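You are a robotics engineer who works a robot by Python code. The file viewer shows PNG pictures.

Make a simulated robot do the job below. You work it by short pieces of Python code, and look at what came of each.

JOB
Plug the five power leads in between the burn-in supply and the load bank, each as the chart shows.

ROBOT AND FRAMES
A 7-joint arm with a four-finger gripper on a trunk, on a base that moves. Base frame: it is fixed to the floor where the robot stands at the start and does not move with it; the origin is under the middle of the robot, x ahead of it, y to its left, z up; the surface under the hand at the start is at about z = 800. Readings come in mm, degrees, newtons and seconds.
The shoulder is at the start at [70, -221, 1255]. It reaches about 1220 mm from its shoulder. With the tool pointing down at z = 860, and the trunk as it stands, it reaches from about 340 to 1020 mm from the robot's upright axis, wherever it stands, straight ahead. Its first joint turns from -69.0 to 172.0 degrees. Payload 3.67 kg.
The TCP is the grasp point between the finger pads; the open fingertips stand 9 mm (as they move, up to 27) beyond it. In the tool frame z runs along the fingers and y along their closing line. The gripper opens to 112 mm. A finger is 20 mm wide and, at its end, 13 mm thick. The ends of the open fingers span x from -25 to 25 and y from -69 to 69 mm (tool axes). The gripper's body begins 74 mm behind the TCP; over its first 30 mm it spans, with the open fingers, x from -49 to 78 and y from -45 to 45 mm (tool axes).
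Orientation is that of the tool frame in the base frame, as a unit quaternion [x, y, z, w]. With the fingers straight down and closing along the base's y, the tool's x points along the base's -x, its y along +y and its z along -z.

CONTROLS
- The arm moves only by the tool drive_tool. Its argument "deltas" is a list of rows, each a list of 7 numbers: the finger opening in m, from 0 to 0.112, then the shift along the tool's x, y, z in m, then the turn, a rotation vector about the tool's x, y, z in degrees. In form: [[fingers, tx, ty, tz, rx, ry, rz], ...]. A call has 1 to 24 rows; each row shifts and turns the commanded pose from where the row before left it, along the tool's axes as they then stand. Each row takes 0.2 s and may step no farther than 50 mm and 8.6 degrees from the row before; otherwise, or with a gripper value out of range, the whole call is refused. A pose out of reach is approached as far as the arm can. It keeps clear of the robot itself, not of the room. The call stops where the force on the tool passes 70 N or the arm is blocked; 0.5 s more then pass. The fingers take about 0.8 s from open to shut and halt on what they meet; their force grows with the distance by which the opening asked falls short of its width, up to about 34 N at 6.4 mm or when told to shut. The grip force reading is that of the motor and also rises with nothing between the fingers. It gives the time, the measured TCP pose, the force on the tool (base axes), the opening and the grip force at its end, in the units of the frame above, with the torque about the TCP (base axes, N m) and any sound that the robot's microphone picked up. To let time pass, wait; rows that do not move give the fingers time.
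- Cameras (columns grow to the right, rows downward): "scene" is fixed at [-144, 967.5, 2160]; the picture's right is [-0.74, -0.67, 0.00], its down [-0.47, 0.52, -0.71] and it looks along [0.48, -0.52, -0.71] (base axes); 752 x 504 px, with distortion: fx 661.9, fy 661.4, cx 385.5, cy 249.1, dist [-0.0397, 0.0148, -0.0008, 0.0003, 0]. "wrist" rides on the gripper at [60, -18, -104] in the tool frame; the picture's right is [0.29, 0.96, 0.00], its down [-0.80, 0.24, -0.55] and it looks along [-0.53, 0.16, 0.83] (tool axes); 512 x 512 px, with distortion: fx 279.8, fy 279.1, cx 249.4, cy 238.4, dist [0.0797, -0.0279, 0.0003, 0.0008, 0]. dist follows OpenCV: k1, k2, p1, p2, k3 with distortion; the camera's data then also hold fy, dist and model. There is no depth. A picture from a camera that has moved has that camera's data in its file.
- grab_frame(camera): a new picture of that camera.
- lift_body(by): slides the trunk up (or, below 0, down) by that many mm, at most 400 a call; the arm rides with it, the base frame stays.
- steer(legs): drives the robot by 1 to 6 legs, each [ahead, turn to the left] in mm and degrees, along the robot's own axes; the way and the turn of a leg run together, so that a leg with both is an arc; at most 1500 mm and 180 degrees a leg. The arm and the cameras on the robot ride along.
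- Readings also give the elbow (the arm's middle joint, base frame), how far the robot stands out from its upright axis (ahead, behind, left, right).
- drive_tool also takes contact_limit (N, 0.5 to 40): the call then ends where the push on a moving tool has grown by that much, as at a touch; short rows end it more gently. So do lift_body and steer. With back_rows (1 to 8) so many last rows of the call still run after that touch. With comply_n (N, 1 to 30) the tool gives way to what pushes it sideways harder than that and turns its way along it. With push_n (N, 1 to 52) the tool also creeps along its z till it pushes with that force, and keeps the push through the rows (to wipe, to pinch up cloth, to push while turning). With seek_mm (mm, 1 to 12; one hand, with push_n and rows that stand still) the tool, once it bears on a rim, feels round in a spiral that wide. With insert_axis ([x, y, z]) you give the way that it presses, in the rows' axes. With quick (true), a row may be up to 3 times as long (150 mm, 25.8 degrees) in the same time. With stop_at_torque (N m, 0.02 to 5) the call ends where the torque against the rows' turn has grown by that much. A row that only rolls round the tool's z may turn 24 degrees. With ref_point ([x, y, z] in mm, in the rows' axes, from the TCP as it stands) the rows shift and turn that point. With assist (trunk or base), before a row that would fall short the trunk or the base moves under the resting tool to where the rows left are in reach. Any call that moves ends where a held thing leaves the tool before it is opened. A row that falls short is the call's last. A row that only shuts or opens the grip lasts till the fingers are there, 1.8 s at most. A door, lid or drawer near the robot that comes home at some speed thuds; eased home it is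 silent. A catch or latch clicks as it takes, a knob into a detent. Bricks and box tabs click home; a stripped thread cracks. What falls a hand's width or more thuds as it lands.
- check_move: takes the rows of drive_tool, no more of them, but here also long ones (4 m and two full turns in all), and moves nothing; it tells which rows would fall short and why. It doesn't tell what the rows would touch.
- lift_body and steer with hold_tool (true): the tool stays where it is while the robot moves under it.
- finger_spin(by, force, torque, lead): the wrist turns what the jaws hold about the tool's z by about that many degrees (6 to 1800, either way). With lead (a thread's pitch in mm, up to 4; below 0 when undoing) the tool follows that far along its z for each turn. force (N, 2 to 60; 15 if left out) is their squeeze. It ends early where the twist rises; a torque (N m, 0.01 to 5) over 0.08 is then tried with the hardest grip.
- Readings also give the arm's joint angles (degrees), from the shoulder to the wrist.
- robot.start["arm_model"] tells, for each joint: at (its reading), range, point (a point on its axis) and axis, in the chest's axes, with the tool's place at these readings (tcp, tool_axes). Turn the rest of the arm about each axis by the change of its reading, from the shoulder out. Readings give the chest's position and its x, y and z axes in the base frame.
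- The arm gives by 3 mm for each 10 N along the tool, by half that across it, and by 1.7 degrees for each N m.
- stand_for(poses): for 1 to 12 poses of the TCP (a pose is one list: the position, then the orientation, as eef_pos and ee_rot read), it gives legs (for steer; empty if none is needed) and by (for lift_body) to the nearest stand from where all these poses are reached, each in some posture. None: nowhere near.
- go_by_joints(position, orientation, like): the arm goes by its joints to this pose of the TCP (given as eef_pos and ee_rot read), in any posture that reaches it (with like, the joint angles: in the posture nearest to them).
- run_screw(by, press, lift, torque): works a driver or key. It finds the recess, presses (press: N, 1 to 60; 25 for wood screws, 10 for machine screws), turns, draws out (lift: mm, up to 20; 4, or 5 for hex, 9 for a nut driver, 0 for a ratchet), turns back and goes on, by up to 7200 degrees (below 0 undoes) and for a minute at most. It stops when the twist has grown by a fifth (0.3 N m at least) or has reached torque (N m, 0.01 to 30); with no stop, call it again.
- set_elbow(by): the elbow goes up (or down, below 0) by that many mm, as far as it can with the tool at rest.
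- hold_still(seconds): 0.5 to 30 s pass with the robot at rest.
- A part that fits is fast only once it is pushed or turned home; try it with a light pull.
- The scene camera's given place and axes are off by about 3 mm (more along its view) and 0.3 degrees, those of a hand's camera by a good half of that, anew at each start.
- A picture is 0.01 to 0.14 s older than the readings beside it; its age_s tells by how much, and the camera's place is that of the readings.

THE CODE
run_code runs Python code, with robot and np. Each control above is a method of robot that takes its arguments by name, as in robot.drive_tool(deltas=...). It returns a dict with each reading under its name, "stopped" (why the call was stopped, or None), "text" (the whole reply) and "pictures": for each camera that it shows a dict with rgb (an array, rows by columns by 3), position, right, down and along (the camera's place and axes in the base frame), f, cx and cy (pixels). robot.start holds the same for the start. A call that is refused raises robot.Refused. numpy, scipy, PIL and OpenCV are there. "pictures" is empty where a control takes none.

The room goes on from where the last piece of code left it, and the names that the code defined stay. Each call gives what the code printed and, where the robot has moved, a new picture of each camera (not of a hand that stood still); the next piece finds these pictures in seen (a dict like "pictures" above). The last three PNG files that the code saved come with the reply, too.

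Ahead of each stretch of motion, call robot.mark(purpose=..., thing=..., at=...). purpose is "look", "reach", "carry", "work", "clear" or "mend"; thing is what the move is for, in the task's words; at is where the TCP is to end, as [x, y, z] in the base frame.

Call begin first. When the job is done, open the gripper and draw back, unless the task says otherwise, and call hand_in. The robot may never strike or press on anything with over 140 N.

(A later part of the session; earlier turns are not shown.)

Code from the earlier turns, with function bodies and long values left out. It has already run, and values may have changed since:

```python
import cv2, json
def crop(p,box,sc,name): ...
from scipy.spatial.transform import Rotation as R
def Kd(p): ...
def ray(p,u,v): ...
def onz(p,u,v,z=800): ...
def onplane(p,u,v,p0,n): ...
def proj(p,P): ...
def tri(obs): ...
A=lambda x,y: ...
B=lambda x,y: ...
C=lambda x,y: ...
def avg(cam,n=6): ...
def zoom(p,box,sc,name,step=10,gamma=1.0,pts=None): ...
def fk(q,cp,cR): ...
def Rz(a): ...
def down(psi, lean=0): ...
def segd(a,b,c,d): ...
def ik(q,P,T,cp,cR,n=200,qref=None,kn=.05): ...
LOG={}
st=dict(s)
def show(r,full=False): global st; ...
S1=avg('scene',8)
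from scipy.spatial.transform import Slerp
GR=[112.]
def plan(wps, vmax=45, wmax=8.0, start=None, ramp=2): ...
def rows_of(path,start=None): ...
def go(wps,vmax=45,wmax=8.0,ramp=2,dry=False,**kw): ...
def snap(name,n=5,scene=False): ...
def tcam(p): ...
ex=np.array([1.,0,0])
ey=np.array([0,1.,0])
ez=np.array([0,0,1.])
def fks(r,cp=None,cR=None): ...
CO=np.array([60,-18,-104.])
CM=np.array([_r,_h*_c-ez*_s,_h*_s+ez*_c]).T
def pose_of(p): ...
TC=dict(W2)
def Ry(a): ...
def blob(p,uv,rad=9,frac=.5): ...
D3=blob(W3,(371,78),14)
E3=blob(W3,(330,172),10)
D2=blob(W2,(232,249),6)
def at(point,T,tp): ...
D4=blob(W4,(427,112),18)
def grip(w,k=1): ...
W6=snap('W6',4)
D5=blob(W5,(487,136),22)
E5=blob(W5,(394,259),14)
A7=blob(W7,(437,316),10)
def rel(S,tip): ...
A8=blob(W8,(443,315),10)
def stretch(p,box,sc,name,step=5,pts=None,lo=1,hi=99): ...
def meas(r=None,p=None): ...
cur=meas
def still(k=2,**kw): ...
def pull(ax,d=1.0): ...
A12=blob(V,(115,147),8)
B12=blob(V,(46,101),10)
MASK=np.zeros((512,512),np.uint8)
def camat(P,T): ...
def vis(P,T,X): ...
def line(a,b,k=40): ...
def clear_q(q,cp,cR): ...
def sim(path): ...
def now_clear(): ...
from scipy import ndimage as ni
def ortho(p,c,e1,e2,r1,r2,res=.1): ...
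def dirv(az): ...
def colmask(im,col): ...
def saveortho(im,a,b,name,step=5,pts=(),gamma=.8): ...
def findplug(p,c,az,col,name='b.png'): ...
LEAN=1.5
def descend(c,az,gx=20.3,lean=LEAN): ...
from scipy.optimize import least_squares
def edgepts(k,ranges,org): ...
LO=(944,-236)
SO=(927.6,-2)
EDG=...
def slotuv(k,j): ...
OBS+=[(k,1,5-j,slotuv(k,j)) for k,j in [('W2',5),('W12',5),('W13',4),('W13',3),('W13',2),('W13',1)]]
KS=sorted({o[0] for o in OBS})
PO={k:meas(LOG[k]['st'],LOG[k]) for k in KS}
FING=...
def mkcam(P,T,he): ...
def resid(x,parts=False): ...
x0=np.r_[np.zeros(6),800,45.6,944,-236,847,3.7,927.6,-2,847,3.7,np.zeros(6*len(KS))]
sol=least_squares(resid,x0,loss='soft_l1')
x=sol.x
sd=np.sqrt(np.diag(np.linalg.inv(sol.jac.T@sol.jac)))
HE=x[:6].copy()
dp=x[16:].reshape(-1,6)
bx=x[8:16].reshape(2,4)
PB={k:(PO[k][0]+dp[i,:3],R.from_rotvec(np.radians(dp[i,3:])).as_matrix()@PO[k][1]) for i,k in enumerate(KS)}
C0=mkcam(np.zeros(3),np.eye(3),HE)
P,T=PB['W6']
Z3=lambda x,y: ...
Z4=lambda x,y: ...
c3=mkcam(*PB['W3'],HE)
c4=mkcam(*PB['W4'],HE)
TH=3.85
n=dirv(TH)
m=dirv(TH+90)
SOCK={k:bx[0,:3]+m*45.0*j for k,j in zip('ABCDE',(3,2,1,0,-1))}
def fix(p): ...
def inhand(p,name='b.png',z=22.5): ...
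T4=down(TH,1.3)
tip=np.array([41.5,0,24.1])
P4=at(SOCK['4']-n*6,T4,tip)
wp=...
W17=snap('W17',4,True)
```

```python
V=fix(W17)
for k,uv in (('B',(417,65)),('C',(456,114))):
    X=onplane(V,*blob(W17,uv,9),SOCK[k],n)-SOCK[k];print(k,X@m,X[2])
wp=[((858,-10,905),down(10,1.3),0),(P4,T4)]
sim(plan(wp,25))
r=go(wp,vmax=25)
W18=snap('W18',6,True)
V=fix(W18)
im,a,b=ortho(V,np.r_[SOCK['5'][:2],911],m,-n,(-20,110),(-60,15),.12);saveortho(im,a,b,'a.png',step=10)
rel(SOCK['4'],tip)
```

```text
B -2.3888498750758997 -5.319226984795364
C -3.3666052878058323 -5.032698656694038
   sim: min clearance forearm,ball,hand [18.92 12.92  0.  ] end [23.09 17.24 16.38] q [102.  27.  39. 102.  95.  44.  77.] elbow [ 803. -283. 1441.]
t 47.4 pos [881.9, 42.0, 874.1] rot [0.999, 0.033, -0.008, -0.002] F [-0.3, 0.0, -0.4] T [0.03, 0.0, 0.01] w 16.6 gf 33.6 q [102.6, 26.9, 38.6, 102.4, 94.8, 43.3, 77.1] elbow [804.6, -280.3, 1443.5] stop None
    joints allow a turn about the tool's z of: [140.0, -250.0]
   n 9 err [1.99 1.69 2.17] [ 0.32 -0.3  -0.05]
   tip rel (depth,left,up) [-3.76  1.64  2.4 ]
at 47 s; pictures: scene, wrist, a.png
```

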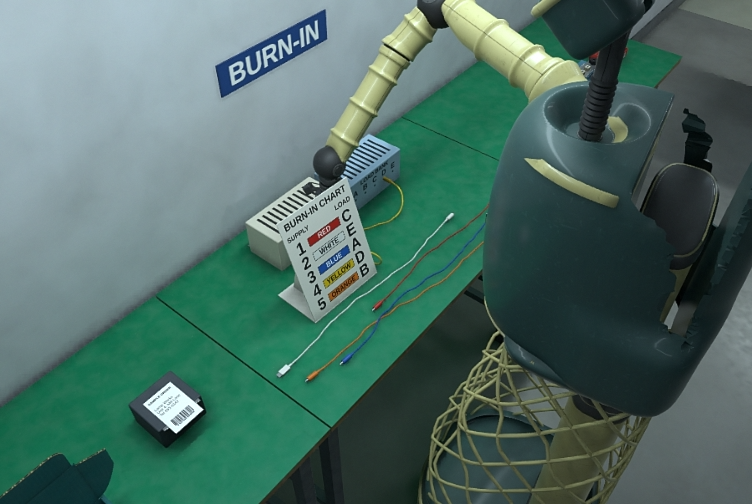

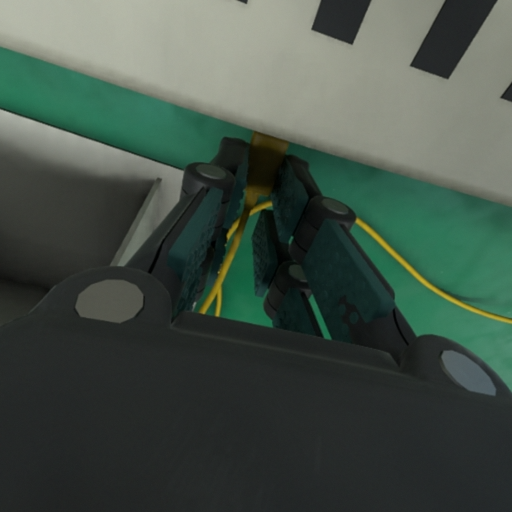

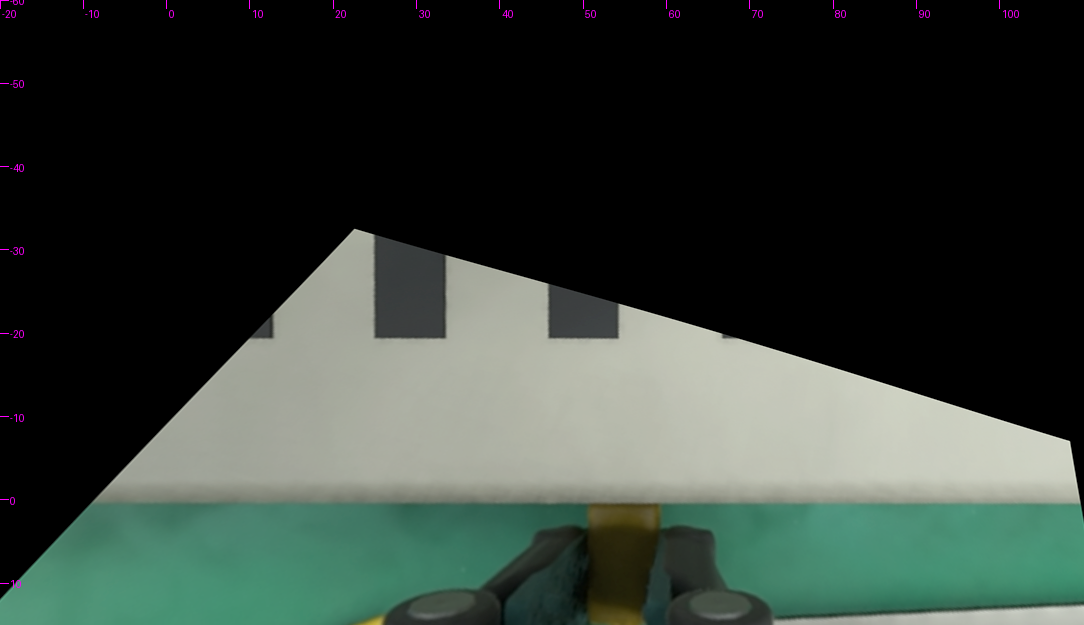

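```python
def chartshift(p):
    a=cv2.cvtColor(LOG['W12_s']['rgb'],cv2.COLOR_RGB2GRAY).astype(np.float32)[205:285,296:352];b=cv2.cvtColor(p['rgb'],cv2.COLOR_RGB2GRAY).astype(np.float32)[205:285,296:352]
    print('   chart shift px',np.round(cv2.phaseCorrelate(a,b)[0],2))
chartshift(LOG['W18_s'])
M2=MASK.copy();cv2.fillPoly(M2,[np.array([(208,130),(260,135),(300,155),(290,330),(180,312)],np.int32)],1);DT2=cv2.distanceTransform(1-M2,cv2.DIST_L2,3)
def ventobs(V,O,vm,win=3.):
    # O: middle socket; vm: t0,pitch,width,d0,d1,z
    t0,pv,wv,d0,d1,zv=vm;out=[]
    def one(c,e1,e2,tag):
        uv=proj(V,[c+e1*i*.8+e2*j*win for i in(-1,1) for j in(-1,1)])
        if (c-V['position'])@V['along']<.55*np.linalg.norm(c-V['position']) or uv.min()<1 or uv.max()>510 or min(DT2[int(v),int(u)] for u,v in uv)<2:return
        im,a,b=ortho(V,c,e1,e2,(-.8,.8),(-win,win),.05);f=im.astype(float).mean((1,2));g=ni.gaussian_filter1d(f,5,order=1);i=np.argmax(g)
        if f[-8:].mean()-f[:8].mean()<50 or i<10 or i>len(b)-10:return
        out.append((tag,proj(V,c+e2*b[i])[0]))
    for j in range(-5,6):
        c=np.r_[O[:2],zv]+m*(t0+pv*j)
        for sg in(-1,1):
            for d in(d0+2.5,d0+8,d0+40,d1-5): one(c+m*sg*wv/2+n*d,n,m*sg,('s',j,sg))
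        for o in(-2.5,2.5):
            one(c+n*d0+m*o,m,-n,('f',j,0));one(c+n*d1+m*o,m,n,('r',j,0))
    return out
def ventres(cam,obs,O,yaw,vm):
    t0,pv,wv,d0,d1,zv=vm;r=[];nn=dirv(yaw);mm=dirv(yaw+90)
    for (ty,j,sg),uv in obs:
        X=onz(cam,*uv,zv);sc=np.linalg.norm(X-cam['position'])/280*.4;X=X-O
        r.append((X@mm-(t0+pv*j+sg*wv/2) if ty=='s' else X@nn-(d0 if ty=='f' else d1))/sc)
    return r
vm0=[0,20.4,8.1,19.8,110.5,912]
VO={}
for k in('W2','W12','W13','W18'): VO[k,1]=ventobs(fix(LOG[k]),SOCK['3'],vm0)
for k in('W2','W3','W12','W13'): VO[k,0]=ventobs(fix(LOG[k]),SOCK['C'],vm0)
print({k:len(v) for k,v in VO.items()})
OBS+=[('W17',0,2,blob(W17,(417,65),9)),('W17',0,1,blob(W17,(456,114),9))]
KS=sorted({o[0] for o in OBS}|{'W18'});PO={k:meas(LOG[k]['st'],LOG[k]) for k in KS}
def resid2(y):
    x=y[7:];dp=x[16:].reshape(-1,6);bx=x[8:16].reshape(2,4);r=[]
    for (k,b),obs in VO.items():
        i=KS.index(k);cam=mkcam(PO[k][0]+dp[i,:3],R.from_rotvec(np.radians(dp[i,3:])).as_matrix()@PO[k][1],x[:6])
        r+=ventres(cam,obs,bx[b,:3]+dirv(bx[b,3]+90)*x[7]*(1+b),bx[b,3],np.r_[y[b],y[2:7]])
    return np.r_[r,resid(x)]
sol=least_squares(resid2,np.r_[0,vm0,x[:16],np.zeros(6*len(KS))],loss='soft_l1',max_nfev=12,x_scale='jac');y=sol.x
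sd=np.sqrt(np.diag(np.linalg.inv(sol.jac.T@sol.jac)))
print(y[:23]);print(sd[:23]);print(dict(zip(KS,y[23:].reshape(-1,6))));print(np.percentile(abs(sol.fun),[50,90,99]))
```

```text
chart shift px [ 0.   -0.01]
{('W2', 1): 11, ('W12', 1): 0, ('W13', 1): 45, ('W18', 1): 8, ('W2', 0): 3, ('W3', 0): 14, ('W12', 0): 13, ('W13', 0): 8}
[  -0.3     0.02   20.14    8.1    20.61  111.31  912.45   -2.11    0.      0.69   -0.04    0.      0.01  801.71   45.05  944.76 -236.5   847.82    3.86  928.93   -2.09
  847.29    3.81]
[0.24 0.21 0.05 0.08 0.29 0.45 0.85 0.35 0.29 0.79 0.08 0.1  0.1  0.88 0.1  0.35 0.3  0.83 0.11 0.49 0.38 0.92 0.13]
{'W12': array([ 0.06,  0.08, -0.04, -0.02, -0.02,  0.01]), 'W13': array([-0.15,  0.08, -0.18,  0.04,  0.01,  0.03]), 'W17': array([ 0.9 ,  0.2 ,  0.16,  0.01, -0.06,  0.04]), 'W18': array([ 1.17, -0.11,  0.07,  0.02,  0.03, -0.02]), 'W2': array([ 0.12, -0.13, -0.06, -0.03, -0.01, -0.02]), 'W3': array([-0.31, -0.23, -0.23,  0.08,  0.01, -0.09]), 'W4': array([-0.08, -0.25, -0.17, -0.  ,  0.  , -0.01]), 'W5': array([ 0.05,  0.12,  0.02, -0.02, -0.01,  0.03]), 'W6': array([ 0.11,  0.22,  0.05, -0.  , -0.  ,  0.01]), 'W7': array([-0.21,  0.03, -0.12,  0.02,  0.04,  0.  ]), 'W8': array([-0.22, -0.05, -0.13,  0.  ,  0.04,  0.04]), 'W9': array([ 0.34, -0.72,  0.25, -0.03, -0.05, -0.05])}
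[0.26 0.87 2.03]
at 47 s; pictures: none, as the robot has not moved
```

```python
HE=y[7:13].copy();bx=y[15:23].reshape(2,4);VM=np.r_[0,y[2:7]];C0=mkcam(np.zeros(3),np.eye(3),HE)
SOCK={k:bx[0,:3]+m*45.05*j for k,j in zip('ABCDE',(3,2,1,0,-1))}
SOCK.update({str(k):np.r_[bx[1,:2],847.6]+m*45.05*(5-k) for k in range(1,6)})
def vloc(p,key):
    O=SOCK['3' if key in '12345' else 'C'];P,T=meas(p['st'],p)
    obs=ventobs(fix(p),O,VM,2.6)
    mk=lambda d:(P+d[:3],R.from_rotvec(np.radians(d[3:])).as_matrix()@T)
    f=lambda d:np.r_[ventres(mkcam(*mk(d),HE),obs,O,TH,VM),d/[.8,.8,.7,.1,.1,.1]]
    d=least_squares(f,np.zeros(6),loss='soft_l1').x
    V=mkcam(*mk(d),HE);V['rgb']=p['rgb'];obs=ventobs(V,O,VM,1.2)
    d=least_squares(f,d,loss='soft_l1').x
    print('   vloc n',len(obs),'corr',d);return mk(d)
def vrel(p,key,tip):
    P,T=vloc(p,key);d=P+T@tip-SOCK[key];e=np.array([d@n,d@m,d[2]])
    print('   tip rel (depth,left,up)',e,'rot err',np.degrees(R.from_matrix(Rz(-TH)@T@down(0).T).as_rotvec()));return P,T
def nudge(PT,P1,T1,k=2,**kw):
    P,T=PT;sl=Slerp([0,1],R.from_matrix([T,T1]))
    path=[(P+(P1-P)*t,sl(t).as_matrix(),GR[0]) for t in np.arange(1,k+1)/k]
    return show(robot.drive_tool(deltas=rows_of(path,PT),**kw))
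PT_=vrel(W18,'4',tip)
nudge(PT_,at(SOCK['4']-n*2,T4,tip),T4)
W19=snap('W19',6);PT_=vrel(W19,'4',tip)
```

```text
vloc n 9 corr [ 1.23 -0.41 -0.52  0.01  0.02 -0.01]
   tip rel (depth,left,up) [-2.52  1.09  1.96] rot err [ 0.31  1.   -0.05]
t 48.1 pos [881.5, 41.3, 872.9] rot [0.999, 0.033, -0.012, 0.0] F [0.2, 0.4, -0.5] T [-0.03, 0.03, 0.0] w 16.6 gf 33.7 q [102.4, 26.9, 38.6, 102.1, 95.3, 43.7, 76.5] elbow [800.1, -282.1, 1438.7] stop None
    joints allow a turn about the tool's z of: [140.0, -240.0]
   vloc n 8 corr [ 1.42  0.23 -0.31  0.    0.02 -0.  ]
   tip rel (depth,left,up) [-2.9  -0.02  0.  ] rot err [-0.02  1.41 -0.04]
at 48 s; pictures: scene, wrist
```

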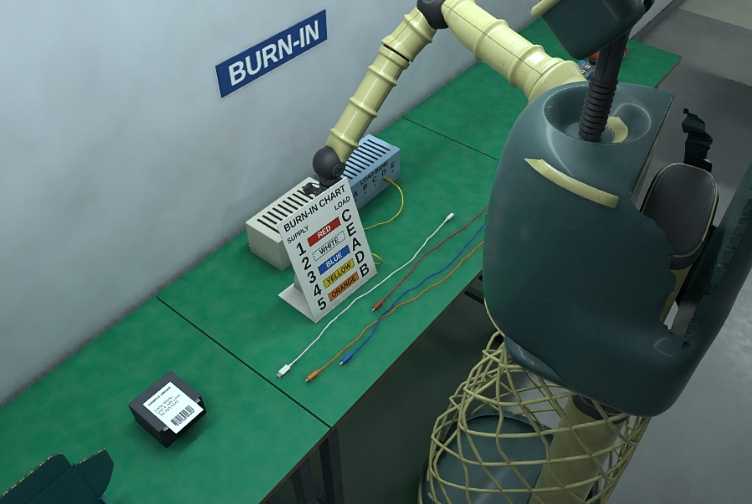

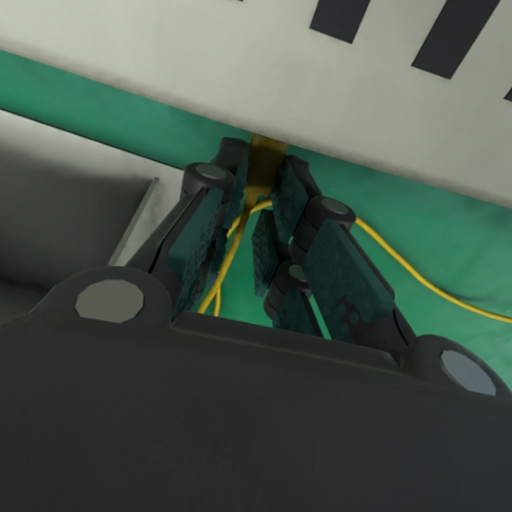

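```python
def press(T,f=18,seek=3): return still(2,push_n=f,seek_mm=seek,insert_axis=[float(v) for v in T.T@n])
robot.mark(purpose='work',thing='yellow lead, flat plug into supply 4',at=at(SOCK['4']+n*9.3,T4,tip).tolist())
press(T4)
W20=snap('W20',6,True);PT_=vrel(W20,'4',tip);chartshift(LOG['W20_s'])
```

```text
t 52.1 pos [895.3, 41.6, 874.3] rot [0.999, 0.034, -0.037, 0.006] F [-3.8, -0.6, 0.3] T [-0.04, 0.0, -0.05] w 16.0 gf 34.0 q [101.2, 27.0, 40.5, 98.6, 100.9, 46.9, 70.3] elbow [804.6, -280.8, 1433.7] stop stopped in row 2: it sank and bears again, or is held from two sides; the commanded pose is now the measured one
    mean force: [-6.83, -0.73, 1.34]
    joints allow a turn about the tool's z of: [140.0, -240.0]
    the tool went since the first touch: [7.4, 0.4, 1.6]
    heard: snap
    stopped in row 2: it sank and bears again, or is held from two sides; the commanded pose is now the measured one
   vloc n 28 corr [ 1.9   0.18 -0.27 -0.01  0.01 -0.03]
   tip rel (depth,left,up) [10.05 -0.06  0.17] rot err [-0.6   4.25  0.06]
   chart shift px [0. 0.]
at 52 s; pictures: scene, wrist
```

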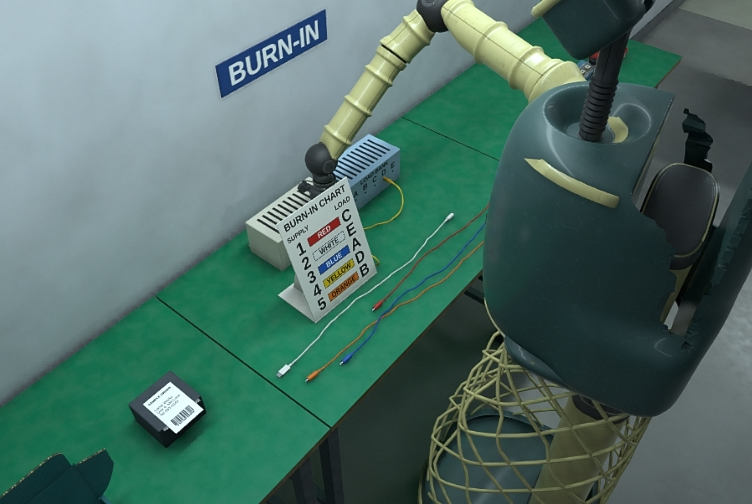

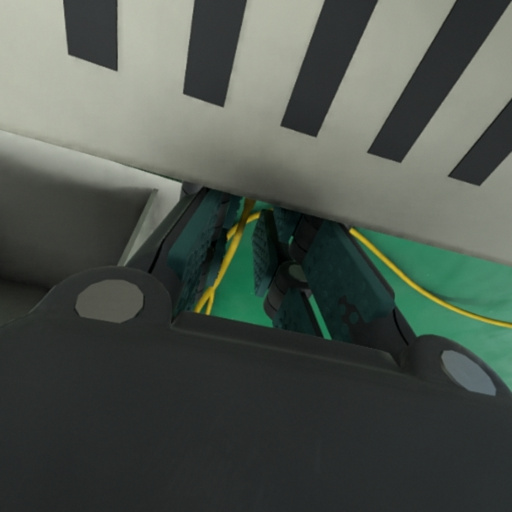

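```python
def pull(d=2.6):
    g=GR[0]/1000;v=[float(t) for t in cur()[1].T@(-n*d/2000)]
    return show(robot.drive_tool(deltas=[[g]+v+[0,0,0]]*2+[[g,0,0,0,0,0,0]]*3))
pull(2.8)
W21=snap('W21',4);PT_=vrel(W21,'4',tip)
```

```text
t 53.2 pos [895.0, 41.5, 874.0] rot [0.999, 0.034, -0.033, 0.005] F [5.6, -0.2, -0.3] T [0.0, -0.12, -0.02] w 16.0 gf 33.7 q [101.4, 27.0, 40.2, 99.0, 100.3, 46.4, 70.9] elbow [804.7, -280.9, 1433.2] stop None
    mean force: [5.6, 0.28, -0.03]
    joints allow a turn about the tool's z of: [140.0, -240.0]
   vloc n 28 corr [ 1.55 -0.13  0.41 -0.01 -0.   -0.01]
   tip rel (depth,left,up) [10.   -0.01  0.19] rot err [-0.48  3.84  0.08]
at 53 s; pictures: scene, wrist
```

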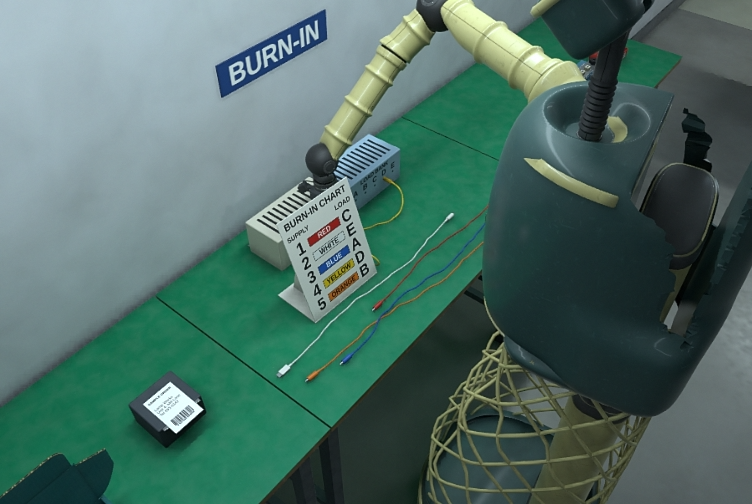

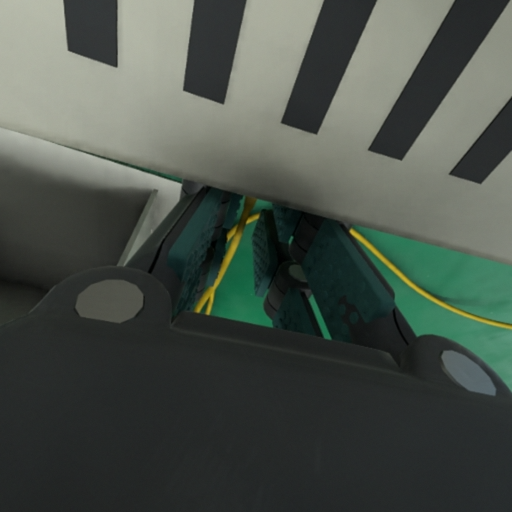

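```python
CH=np.vstack([line((819,40,1092),(815,282,1092),80),line((848,92,803),(797,92,1035)),line((846,231,803),(795,231,1035))]+[line((715-4*t,40+240*t,803),(819-4*t,40+242*t,1092)) for t in np.linspace(0,1,13)])
def clear_q(q,cp,cR):
    P,T,pts,_=fk(q,cp,cR);a,b=pts[5],pts[4];d=b-a
    t=np.clip((CH-a)@d/(d@d),0,1);fa=np.linalg.norm(CH-a-t[:,None]*d,axis=1).min()-40
    ball=np.linalg.norm(CH-a,axis=1).min()-47
    L=(CH-P)@T
    def box(lo,hi): return np.linalg.norm(np.maximum(np.maximum(np.array(lo)-L,L-np.array(hi)),0),axis=1).min()
    return np.array([fa,ball,min(box((-35,-45,-190),(35,45,-74)),box((-50,-27,-150),(0,27,-80)),box((0,-40,-135),(80,5,-88)),box((-26,-38,-74),(26,38,29)))]),pts[3]
def sim(path):
    cp=np.array(st['chest position']);cR=np.array(st['chest axes']).T;q=np.array(st['joint angles']);cs=[]
    for p,t,g in path:
        q=ik(q,p,t,cp,cR,60);c,e=clear_q(q,cp,cR);cs.append(c)
    print('   sim: rows',len(path),'min clearance forearm,ball,hand',np.min(cs,0),'end',cs[-1],'q',q.round(),'elbow',e.round());return np.min(cs)
P,T=cur();Tw=down(93,LEAN);Ph=at((656,435,800),Tw,(18.5,0,27))+ez*42
wp=[(P+[-6,0,40],down(TH,2),30),((850,-45,945),down(18,LEAN)),((680,-15,950),down(45,LEAN)),((645,300,915),down(85,LEAN)),(Ph,Tw)]
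sim(plan(wp))
wp2=[(P+[-5,0,55],down(TH,2),30),((892,150,965),down(22,LEAN)),((860,365,965),down(60,LEAN)),((700,410,915),down(88,LEAN)),(Ph,Tw)]
sim(plan(wp2))
```

```text
sim: rows 21 min clearance forearm,ball,hand [49.18 42.18  0.  ] end [110.37 158.12 115.46] q [ 95. -11.  53.  91.  96.  53.  18.] elbow [ 762.   57. 1385.]
   sim: rows 18 min clearance forearm,ball,hand [50.19 43.2  12.42] end [107.76 158.12 115.46] q [ 94. -10.  54.  91.  94.  54.  18.] elbow [ 765.   52. 1378.]
at 53 s; pictures: none, as the robot has not moved
```

```python
wp2=[(P+[-4,0,55],down(TH,2),30),((900,180,970),down(22,LEAN)),((868,385,965),down(60,LEAN)),((710,420,915),down(88,LEAN)),(Ph,Tw)]
if sim(plan(wp2))>15:
    robot.mark(purpose='clear',thing='yellow lead, flat plug',at=wp2[0][0].tolist())
    grip(30)
    robot.mark(purpose='reach',thing='white lead, flat plug',at=(Ph-ez*42).tolist())
    go(wp2)
    W22=snap('W22',6,True);chartshift(LOG['W22_s'])
    c,az=findplug(W22,(656,435,806),93,'white')
```

```text
sim: rows 19 min clearance forearm,ball,hand [50.32 43.35 24.39] end [107.62 158.12 115.46] q [ 94. -10.  54.  91.  94.  55.  18.] elbow [ 765.   51. 1377.]
t 54.8 pos [894.6, 41.8, 874.7] rot [0.999, 0.033, -0.033, 0.005] F [0.1, 0.2, -0.1] T [-0.02, 0.02, 0.01] w 30.2 gf 0.0 q [101.3, 27.0, 40.3, 98.9, 100.4, 46.5, 71.0] elbow [802.0, -281.1, 1435.2] stop None
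    mean force: [0.42, -0.62, -0.17]
    joints allow a turn about the tool's z of: [140.0, -240.0]
t 59.0 pos [652.6, 414.3, 869.4] rot [0.687, 0.727, -0.013, 0.01] F [-0.1, 0.3, -0.5] T [-0.01, -0.01, 0.02] w 30.2 gf 0.0 q [93.2, -9.6, 54.1, 91.3, 94.0, 55.3, 18.1] elbow [764.7, 48.7, 1373.6] stop None
    joints allow a turn about the tool's z of: [150.0, -190.0]
   n 19 err [-4.16 -3.29  0.15] [-0.45  0.24  0.34]
   chart shift px [ 0.02 -0.01]
   plug centre [659.61 436.06 806.  ] az 93.4 len 27.2 width 16.400000000000002
at 59 s; pictures: scene, wrist, b.png
```

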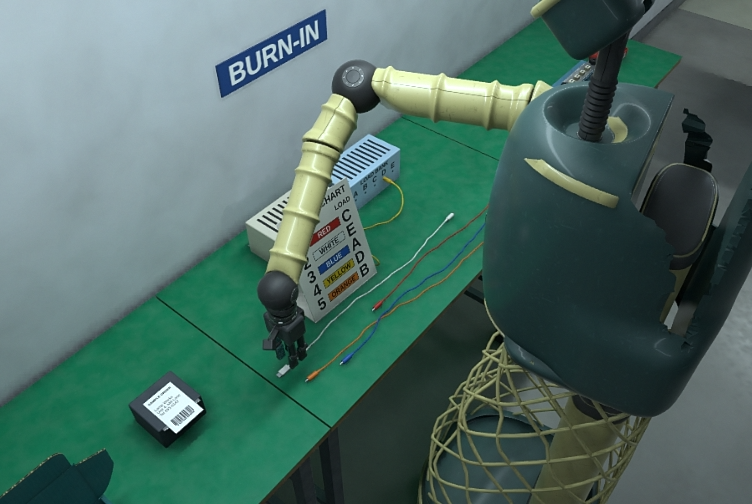

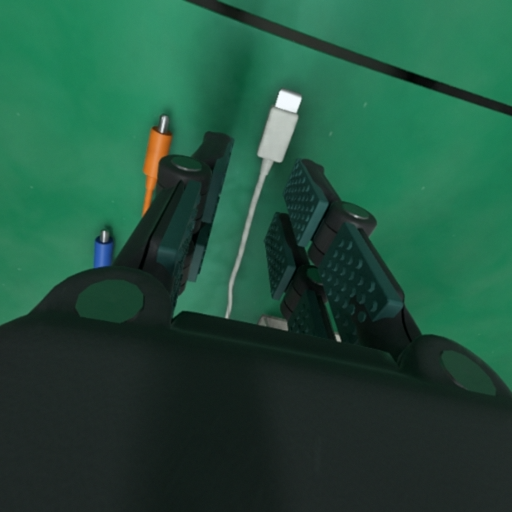

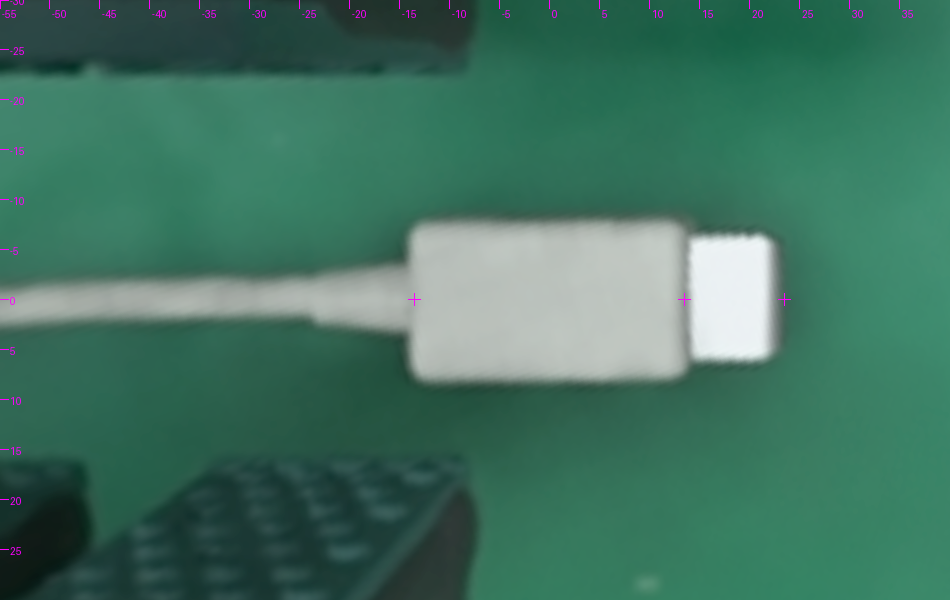

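```python
def pick(c,az,name,gx=18.2,lean=LEAN,z=22.5):
    r=descend(c,az,gx,lean)
    if cur()[0][2]>830.5: print('TOO HIGH');inhand(snap(name,4),z=z);return None
    grip(0);p=snap(name,4);inhand(p,z=z);P,T=cur()
    print('   grip at',P,'up in tool',T.T@ez*57.3);return p
W23=pick(c,az,'W23')
```

```text
t 61.8 pos [661.9, 420.7, 826.8] rot [0.686, 0.728, -0.01, 0.006] F [-0.3, 0.0, 0.0] T [0.04, -0.01, -0.02] w 30.2 gf 0.4 q [89.6, -10.5, 52.3, 87.3, 92.3, 53.4, 16.7] elbow [759.7, 57.3, 1343.2] stop stopped in row 10: the force on the tool changed by as much as was asked; the commanded pose now lies on the row's line, as far along as the tool got
    joints allow a turn about the tool's z of: [150.0, -180.0]
    stopped in row 10: the force on the tool changed by as much as was asked; the commanded pose now lies on the row's line, as far along as the tool got
   n 10 err [1.05 1.72 3.69] [0.27 0.29 0.06]
   touch [661.69 420.32 828.16]
t 62.8 pos [662.1, 420.7, 826.7] rot [0.686, 0.728, -0.01, 0.006] F [0.8, 0.0, -0.1] T [0.01, 0.0, 0.0] w 15.9 gf 33.9 q [89.6, -10.5, 52.3, 87.3, 92.3, 53.4, 16.7] elbow [761.1, 55.9, 1340.1] stop None
    mean force: [0.17, 0.06, 0.49]
    joints allow a turn about the tool's z of: [150.0, -190.0]
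   grip at [661.88 420.32 828.04] up in tool [ -1.22  -0.29 -57.29]
at 63 s; pictures: scene, wrist, b.png
```

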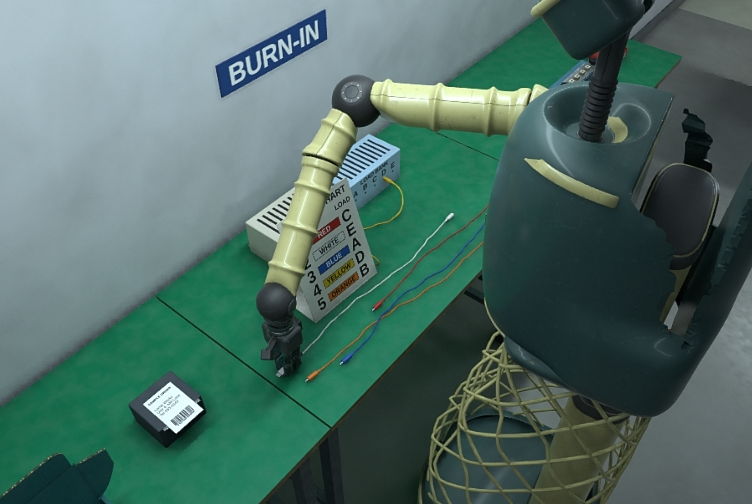

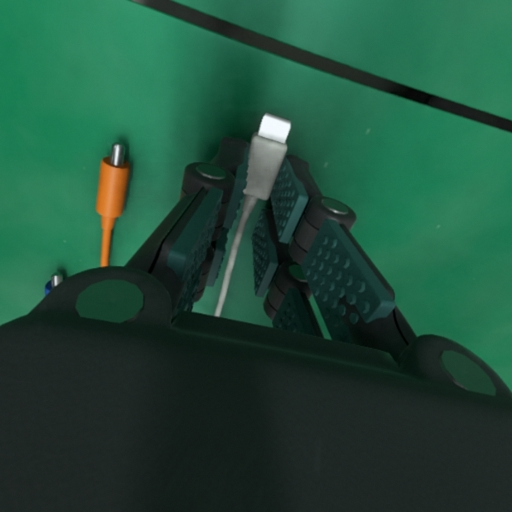

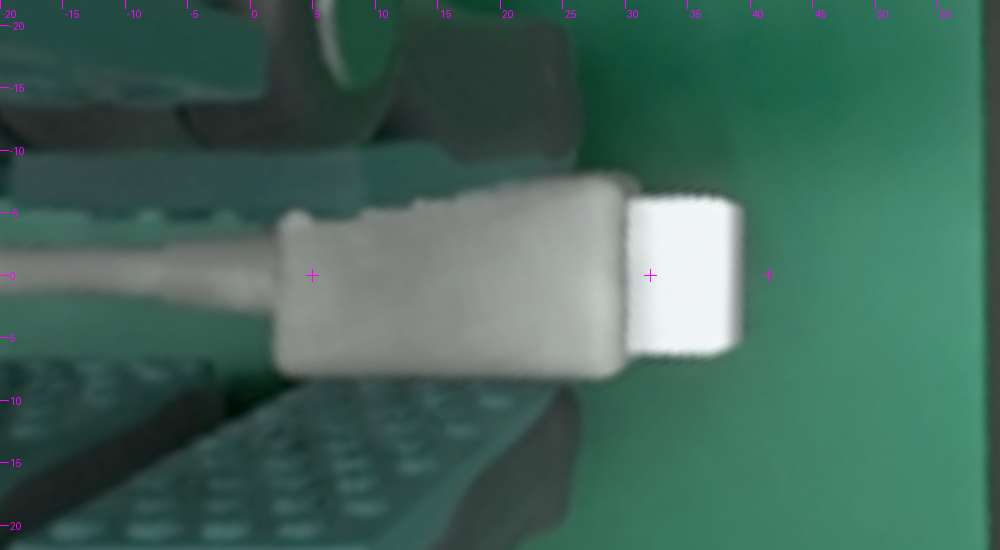

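```python
tip=np.array([39.2,0.1,24.2]);TI=down(TH,1.25);P2=at(SOCK['2']-n*6,TI,tip)
robot.mark(purpose='carry',thing='white lead, flat plug to supply 2',at=P2.tolist())
wp=[((656,395,895),down(92,1.3),0),((650,200,965),down(82,1.3)),((665,-50,965),down(68,1.3)),((750,-150,945),down(52,1.3)),((835,-85,935),down(30,1.3))]
if sim(plan(wp,42))>15:
    go(wp,vmax=42)
W24=snap('W24',4,True);inhand(W24)
Za=zoom(LOG['W24_s'],(260,130,490,390),4,'a.png',step=20)
```

```text
sim: rows 22 min clearance forearm,ball,hand [89.08 92.96 58.31] end [99.96 92.96 71.96] q [112.  42.  33. 117.  89.  47.  50.] elbow [ 747. -415. 1492.]
t 67.6 pos [831.9, -84.4, 933.8] rot [0.966, 0.257, -0.01, 0.003] F [0.0, -0.1, 1.4] T [0.02, 0.0, 0.0] w 15.9 gf 33.6 q [112.6, 41.6, 32.5, 116.9, 88.6, 46.2, 50.2] elbow [745.5, -413.3, 1497.9] stop None
    joints allow a turn about the tool's z of: [120.0, -220.0]
   n 22 err [-3.4  -1.32 -0.71] [ 0.04 -0.09 -0.23]
at 68 s; pictures: scene, wrist, b.png, a.png
```

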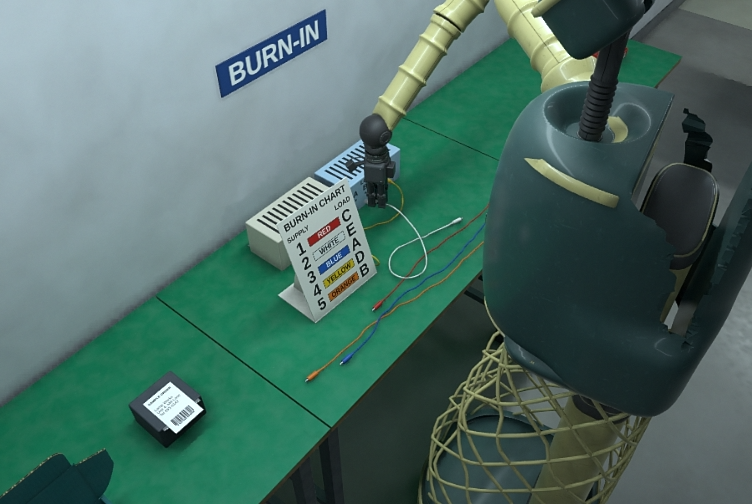

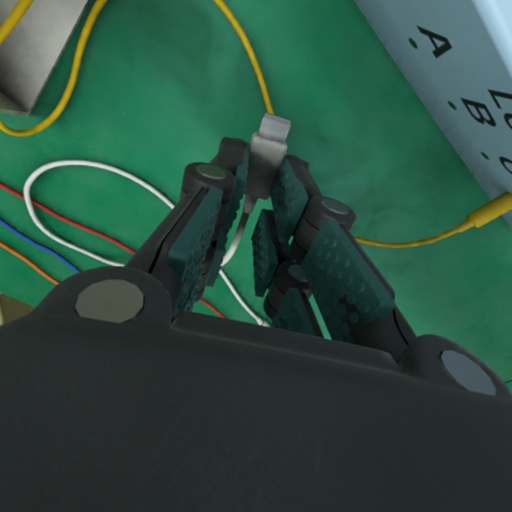

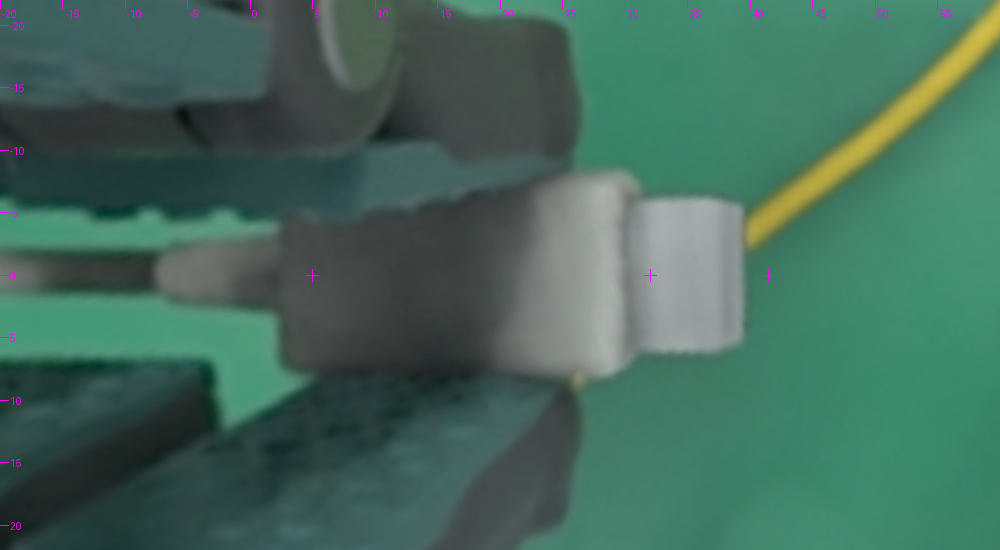

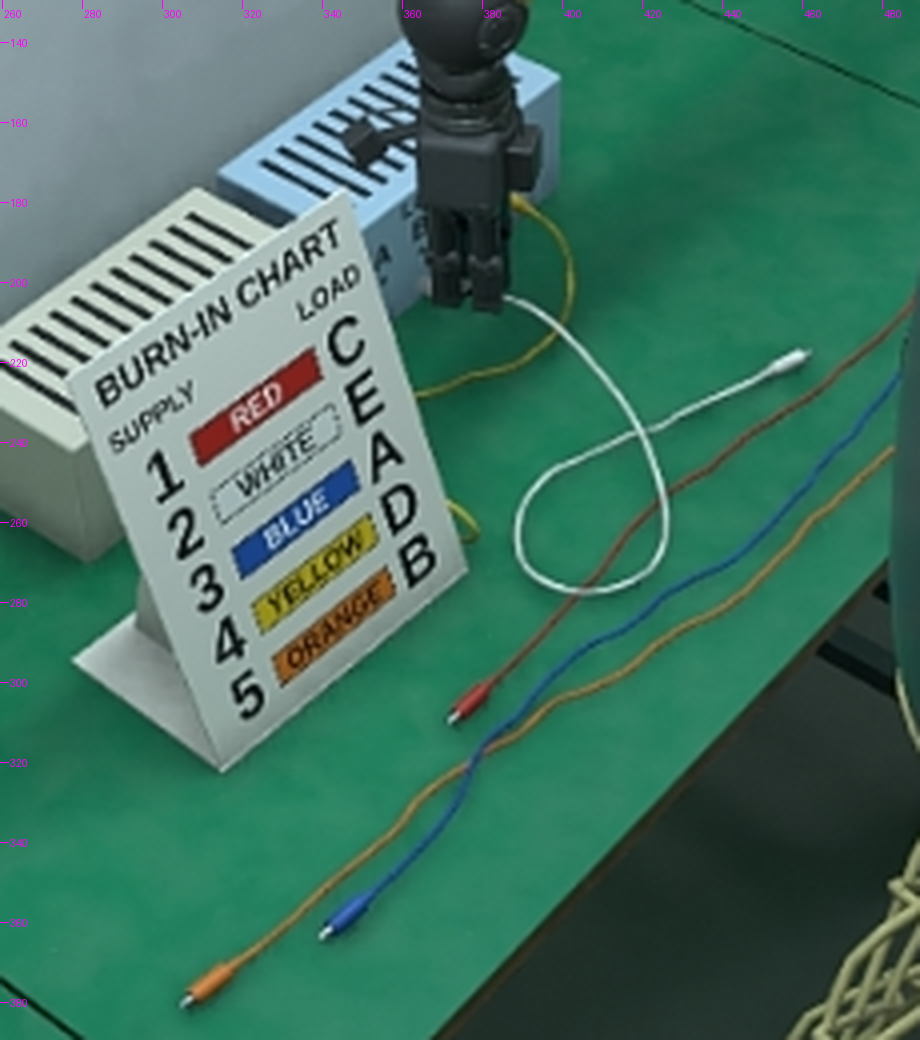

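```python
tip=np.array([39.4,0.1,24.2]);P2=at(SOCK['2']-n*6,TI,tip)
wp=[((878,5,918),down(11,1.3),0),((877,98,903),TI),(P2,TI)]
if sim(plan(wp,28))>10:
    go(wp,vmax=28)
W25=snap('W25',6,True);PT_=vrel(W25,'2',tip);chartshift(LOG['W25_s']);now_clear()
```

```text
sim: rows 11 min clearance forearm,ball,hand [22.36 15.49 12.08] end [22.36 15.49 12.08] q [100.  19.  43.  98.  97.  46.  80.] elbow [ 816. -211. 1428.]
t 71.1 pos [876.3, 130.9, 875.2] rot [0.999, 0.036, -0.006, -0.001] F [0.3, 0.2, -0.2] T [-0.02, 0.01, 0.02] w 16.2 gf 33.8 q [100.1, 19.3, 43.0, 97.9, 96.7, 45.9, 80.5] elbow [814.4, -207.9, 1428.0] stop None
    joints allow a turn about the tool's z of: [130.0, -250.0]
   n 11 err [0.59 0.85 2.64] [ 0.12 -0.45  0.26]
   vloc n 11 corr [ 0.91  0.56 -0.53  0.    0.02 -0.02]
   tip rel (depth,left,up) [-4.22  1.51  2.41] rot err [0.09 0.81 0.24]
   chart shift px [ 0.04 -0.01]
   clearance now [22.38 15.4  14.32]
at 71 s; pictures: scene, wrist
```

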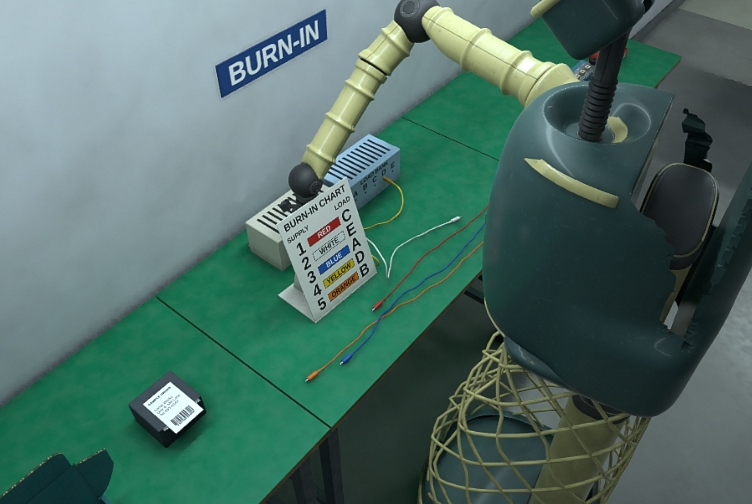

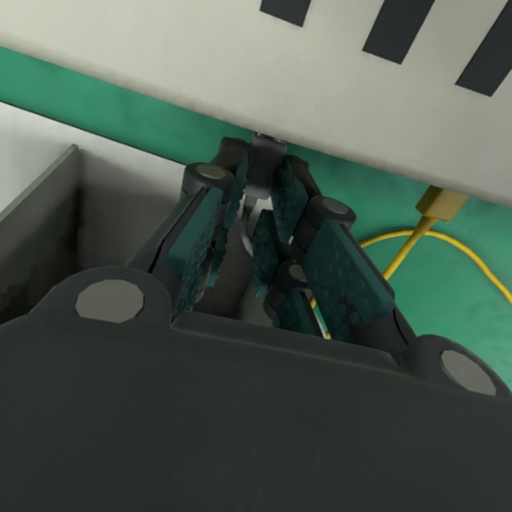

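```python
def push(key,tip,TI,PT,lim=17,over=15.5):
    P,T=PT;d0=(P+T@tip-SOCK[key])@n
    ds=np.linspace(d0,over,int(np.ceil((over-d0)/1.4))+1)[1:]
    path=[(at(SOCK[key]+n*d,T,tip),T,0) for d in ds]
    return show(robot.drive_tool(deltas=rows_of(path,PT),contact_limit=lim))
def off(PT,key,tip):
    d=PT[0]+PT[1]@tip-SOCK[key];return np.array([d@n,d@m,d[2]])
def plug(key,tip,TI,PT,thing,tol=.65):
    robot.mark(purpose='work',thing=thing,at=at(SOCK[key]+n*10,TI,tip).tolist())
    for i in range(2):
        if abs(off(PT,key,tip)[1:]).max()<=tol:break
        nudge(PT,at(SOCK[key]-n*2.2,TI,tip),TI);PT=vrel(snap('al'+key+str(i),5),key,tip)
    push(key,tip,TI,PT)
    p=snap('in'+key,5,True);chartshift(LOG['in'+key+'_s']);return vrel(p,key,tip)
PT_=plug('2',tip,TI,PT_,'white lead, flat plug into supply 2')
```

```text
t 71.9 pos [877.4, 129.7, 871.5] rot [0.999, 0.031, -0.013, 0.0] F [0.0, -0.1, -0.5] T [0.0, 0.01, -0.01] w 15.8 gf 34.0 q [99.5, 19.6, 43.3, 97.0, 97.8, 46.2, 79.5] elbow [816.7, -215.6, 1423.7] stop None
    joints allow a turn about the tool's z of: [130.0, -250.0]
   vloc n 13 corr [ 0.56  0.77 -0.32 -0.    0.01  0.  ]
   tip rel (depth,left,up) [-2.27 -0.18 -1.59] rot err [ 0.11  1.51 -0.29]
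t 72.6 pos [877.2, 129.5, 871.1] rot [0.999, 0.036, -0.011, 0.002] F [-0.9, -0.3, 0.0] T [0.0, 0.01, 0.02] w 15.8 gf 34.1 q [99.7, 19.3, 43.1, 97.1, 97.4, 46.3, 79.5] elbow [815.5, -208.0, 1422.9] stop None
    joints allow a turn about the tool's z of: [130.0, -250.0]
   vloc n 13 corr [ 1.09  0.62 -0.17 -0.    0.01 -0.01]
   tip rel (depth,left,up) [-1.83 -0.09 -0.64] rot err [-0.24  1.26  0.24]
t 75.5 pos [890.9, 130.6, 872.4] rot [0.999, 0.036, -0.015, 0.003] F [-12.4, -0.2, 1.5] T [0.03, 0.23, -0.02] w 15.8 gf 33.3 q [99.0, 19.5, 43.9, 95.0, 99.4, 47.4, 76.5] elbow [816.1, -211.1, 1419.5] stop None
    joints allow a turn about the tool's z of: [130.0, -250.0]
    heard: snap
   chart shift px [ 0.05 -0.02]
   vloc n 29 corr [ 1.84  0.86  0.19 -0.02  0.01 -0.02]
   tip rel (depth,left,up) [10.15  0.26  0.29] rot err [-0.3   1.79  0.28]
at 76 s; pictures: scene, wrist
```

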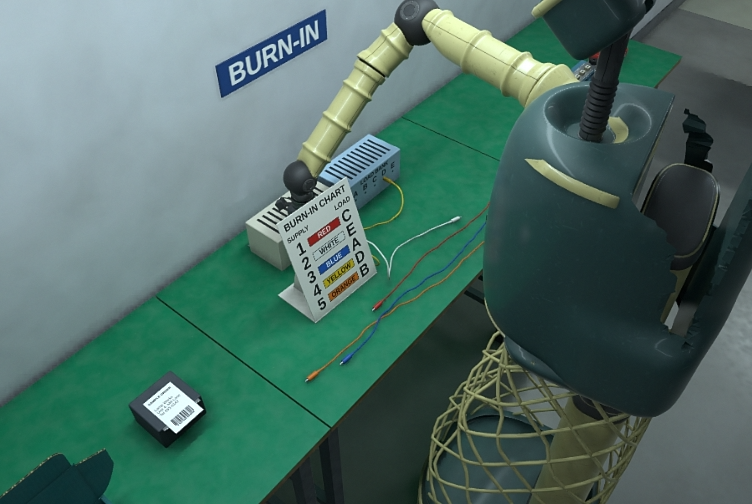

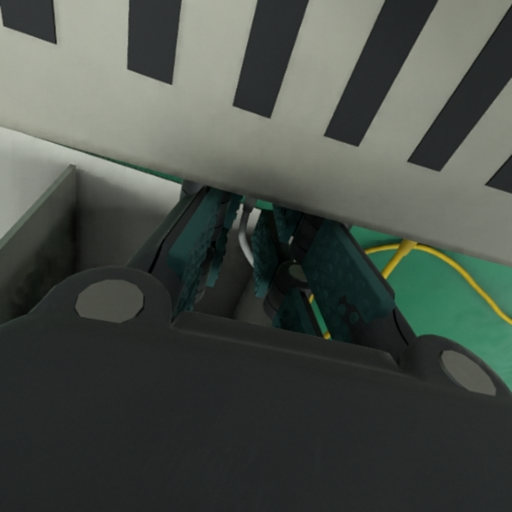

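```python
def pull(d=2.6):
    g=GR[0]/1000;k=max(2,int(d/1.5));v=[float(t) for t in cur()[1].T@(-n*d/1000/k)]
    return show(robot.drive_tool(deltas=[[g]+v+[0,0,0]]*k+[[g,0,0,0,0,0,0]]*3))
pull(6.4);vrel(snap('pl2',4),'2',tip)
# correct the scene camera from points known in the hand camera's terms
ZA1=lambda x,y:(340+x/11-.5,130+y/11-.5);ZC1=lambda x,y:(270+x/4.6-.5,170+y/4.6-.5)
prs=[(SOCK[k],ZA1(*q)) for k,q in zip('ABCDE',[(174,771),(280,688),(383,608),(483,529),(578,452)])]
prs+=[((659.6,436.1,805),ZC1(66,920)),((877.5,398.5,805),A(97,968)),((597,402,805),ZC1(198,945)),((631.5,132,805),ZC1(497,618))]
def scam(d,p=S1):
    q=dict(p);Q=R.from_rotvec(np.radians(d[3:])).as_matrix();q['position']=S1['position']+d[:3]
    for k in('right','down','along'):q[k]=Q@S1[k]
    return q
so=least_squares(lambda d:np.r_[np.concatenate([(proj(scam(d),X)[0]-uv)/.5 for X,uv in prs]),d/[4,4,4,.4,.4,.4]],np.zeros(6));SD_=so.x;print(SD_,abs(so.fun).max())
def scene(): return scam(SD_,avg('scene',5))
Sx=scene();Za=zoom(Sx,(400,180,490,270),10,'a.png')
print([onz(scam(SD_),*B(*b),805) for b in [(1047,72),(976,215),(962,302)]])
```

```text
t 77.0 pos [890.6, 130.6, 872.0] rot [0.999, 0.035, -0.01, 0.003] F [2.8, 1.3, 0.2] T [0.04, -0.08, 0.02] w 15.8 gf 33.6 q [99.4, 19.4, 43.5, 95.6, 98.3, 46.8, 77.8] elbow [816.3, -210.7, 1422.0] stop None
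    mean force: [2.38, 1.35, -0.12]
    joints allow a turn about the tool's z of: [130.0, -250.0]
   vloc n 28 corr [ 0.56  0.79 -0.11  0.    0.01 -0.03]
   tip rel (depth,left,up) [10.1   0.24  0.43] rot err [-0.24  1.16  0.18]
[ 0.29 -1.44 -3.53 -0.14  0.32 -0.04] 1.654945692053161
[array([ 674.11, -556.77,  805.  ]), array([ 615.21, -375.7 ,  805.  ]), array([ 566.64, -290.08,  805.  ])]
at 77 s; pictures: scene, wrist, a.png
```

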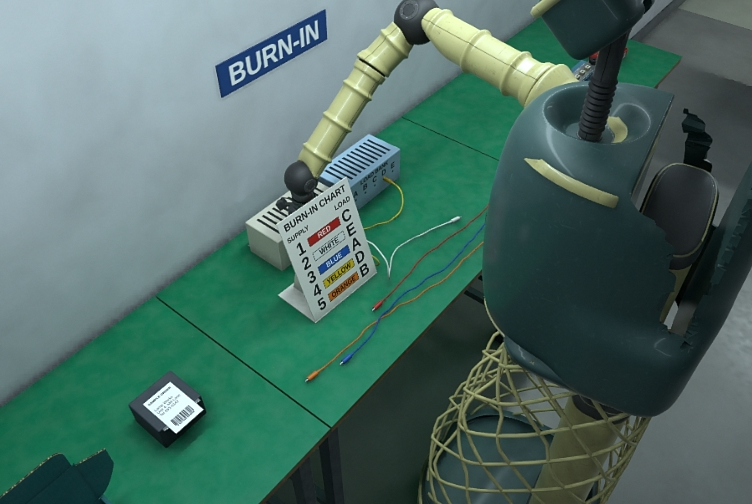

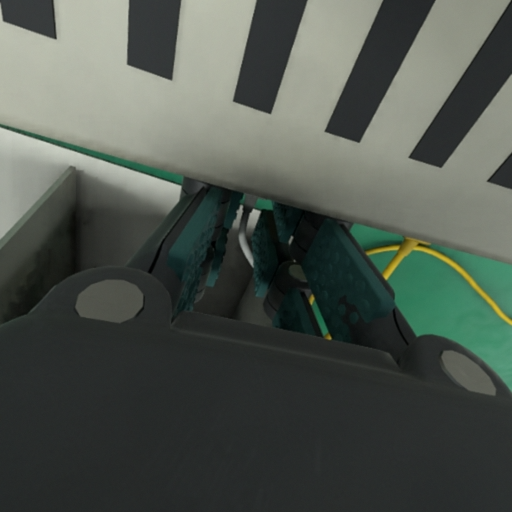

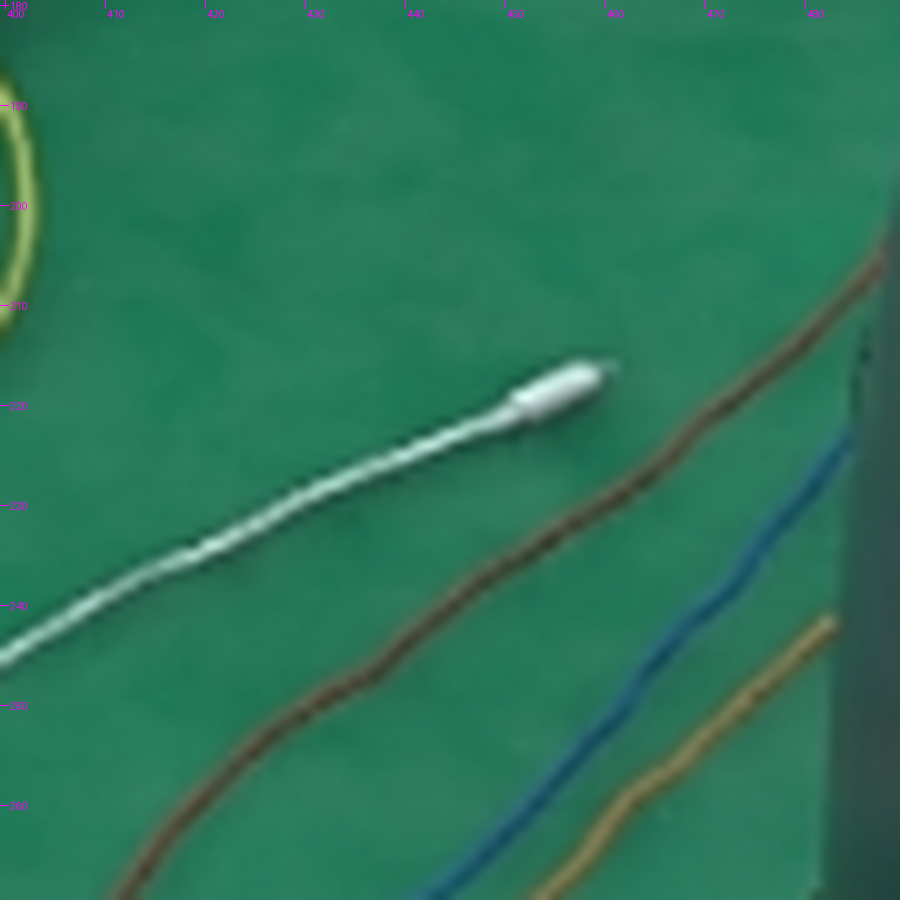

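```python
def sloc(S,a,b):
    a=onz(S,*a,805);b=onz(S,*b,805);return (a+b)/2,np.degrees(np.arctan2(b[1]-a[1],b[0]-a[0]))
c,az=sloc(Sx,Za(515,411),Za(598,373));print(c,az,onz(Sx,*Za(690,435),802))
def hover(c,az,h=42,lean=LEAN):
    T=down(az,lean);return at((c[0],c[1],800),T,(18.5,0,27))+ez*h,T
P,T=cur();Ph,Th=hover(c,az)
wp=[(P+[-3,-3,50],down(TH,1.5),28),((875,-30,945),down(-15,LEAN)),((760,-200,920),down(-70,LEAN)),(Ph,Th,26)]
sim(plan(wp));go(wp,dry=True);
```

```text
[ 687. -277.  805.] -104.77392191728534 [ 647.33 -291.76  802.  ]
   sim: rows 19 min clearance forearm,ball,hand [38.9  31.9  15.96] end [288.57 281.57 260.45] q [ 78.  81.  62. 130.  61.  61. 175.] elbow [ 521. -649. 1328.]
19 rows every row is in reach
at 77 s; pictures: scene, wrist
```

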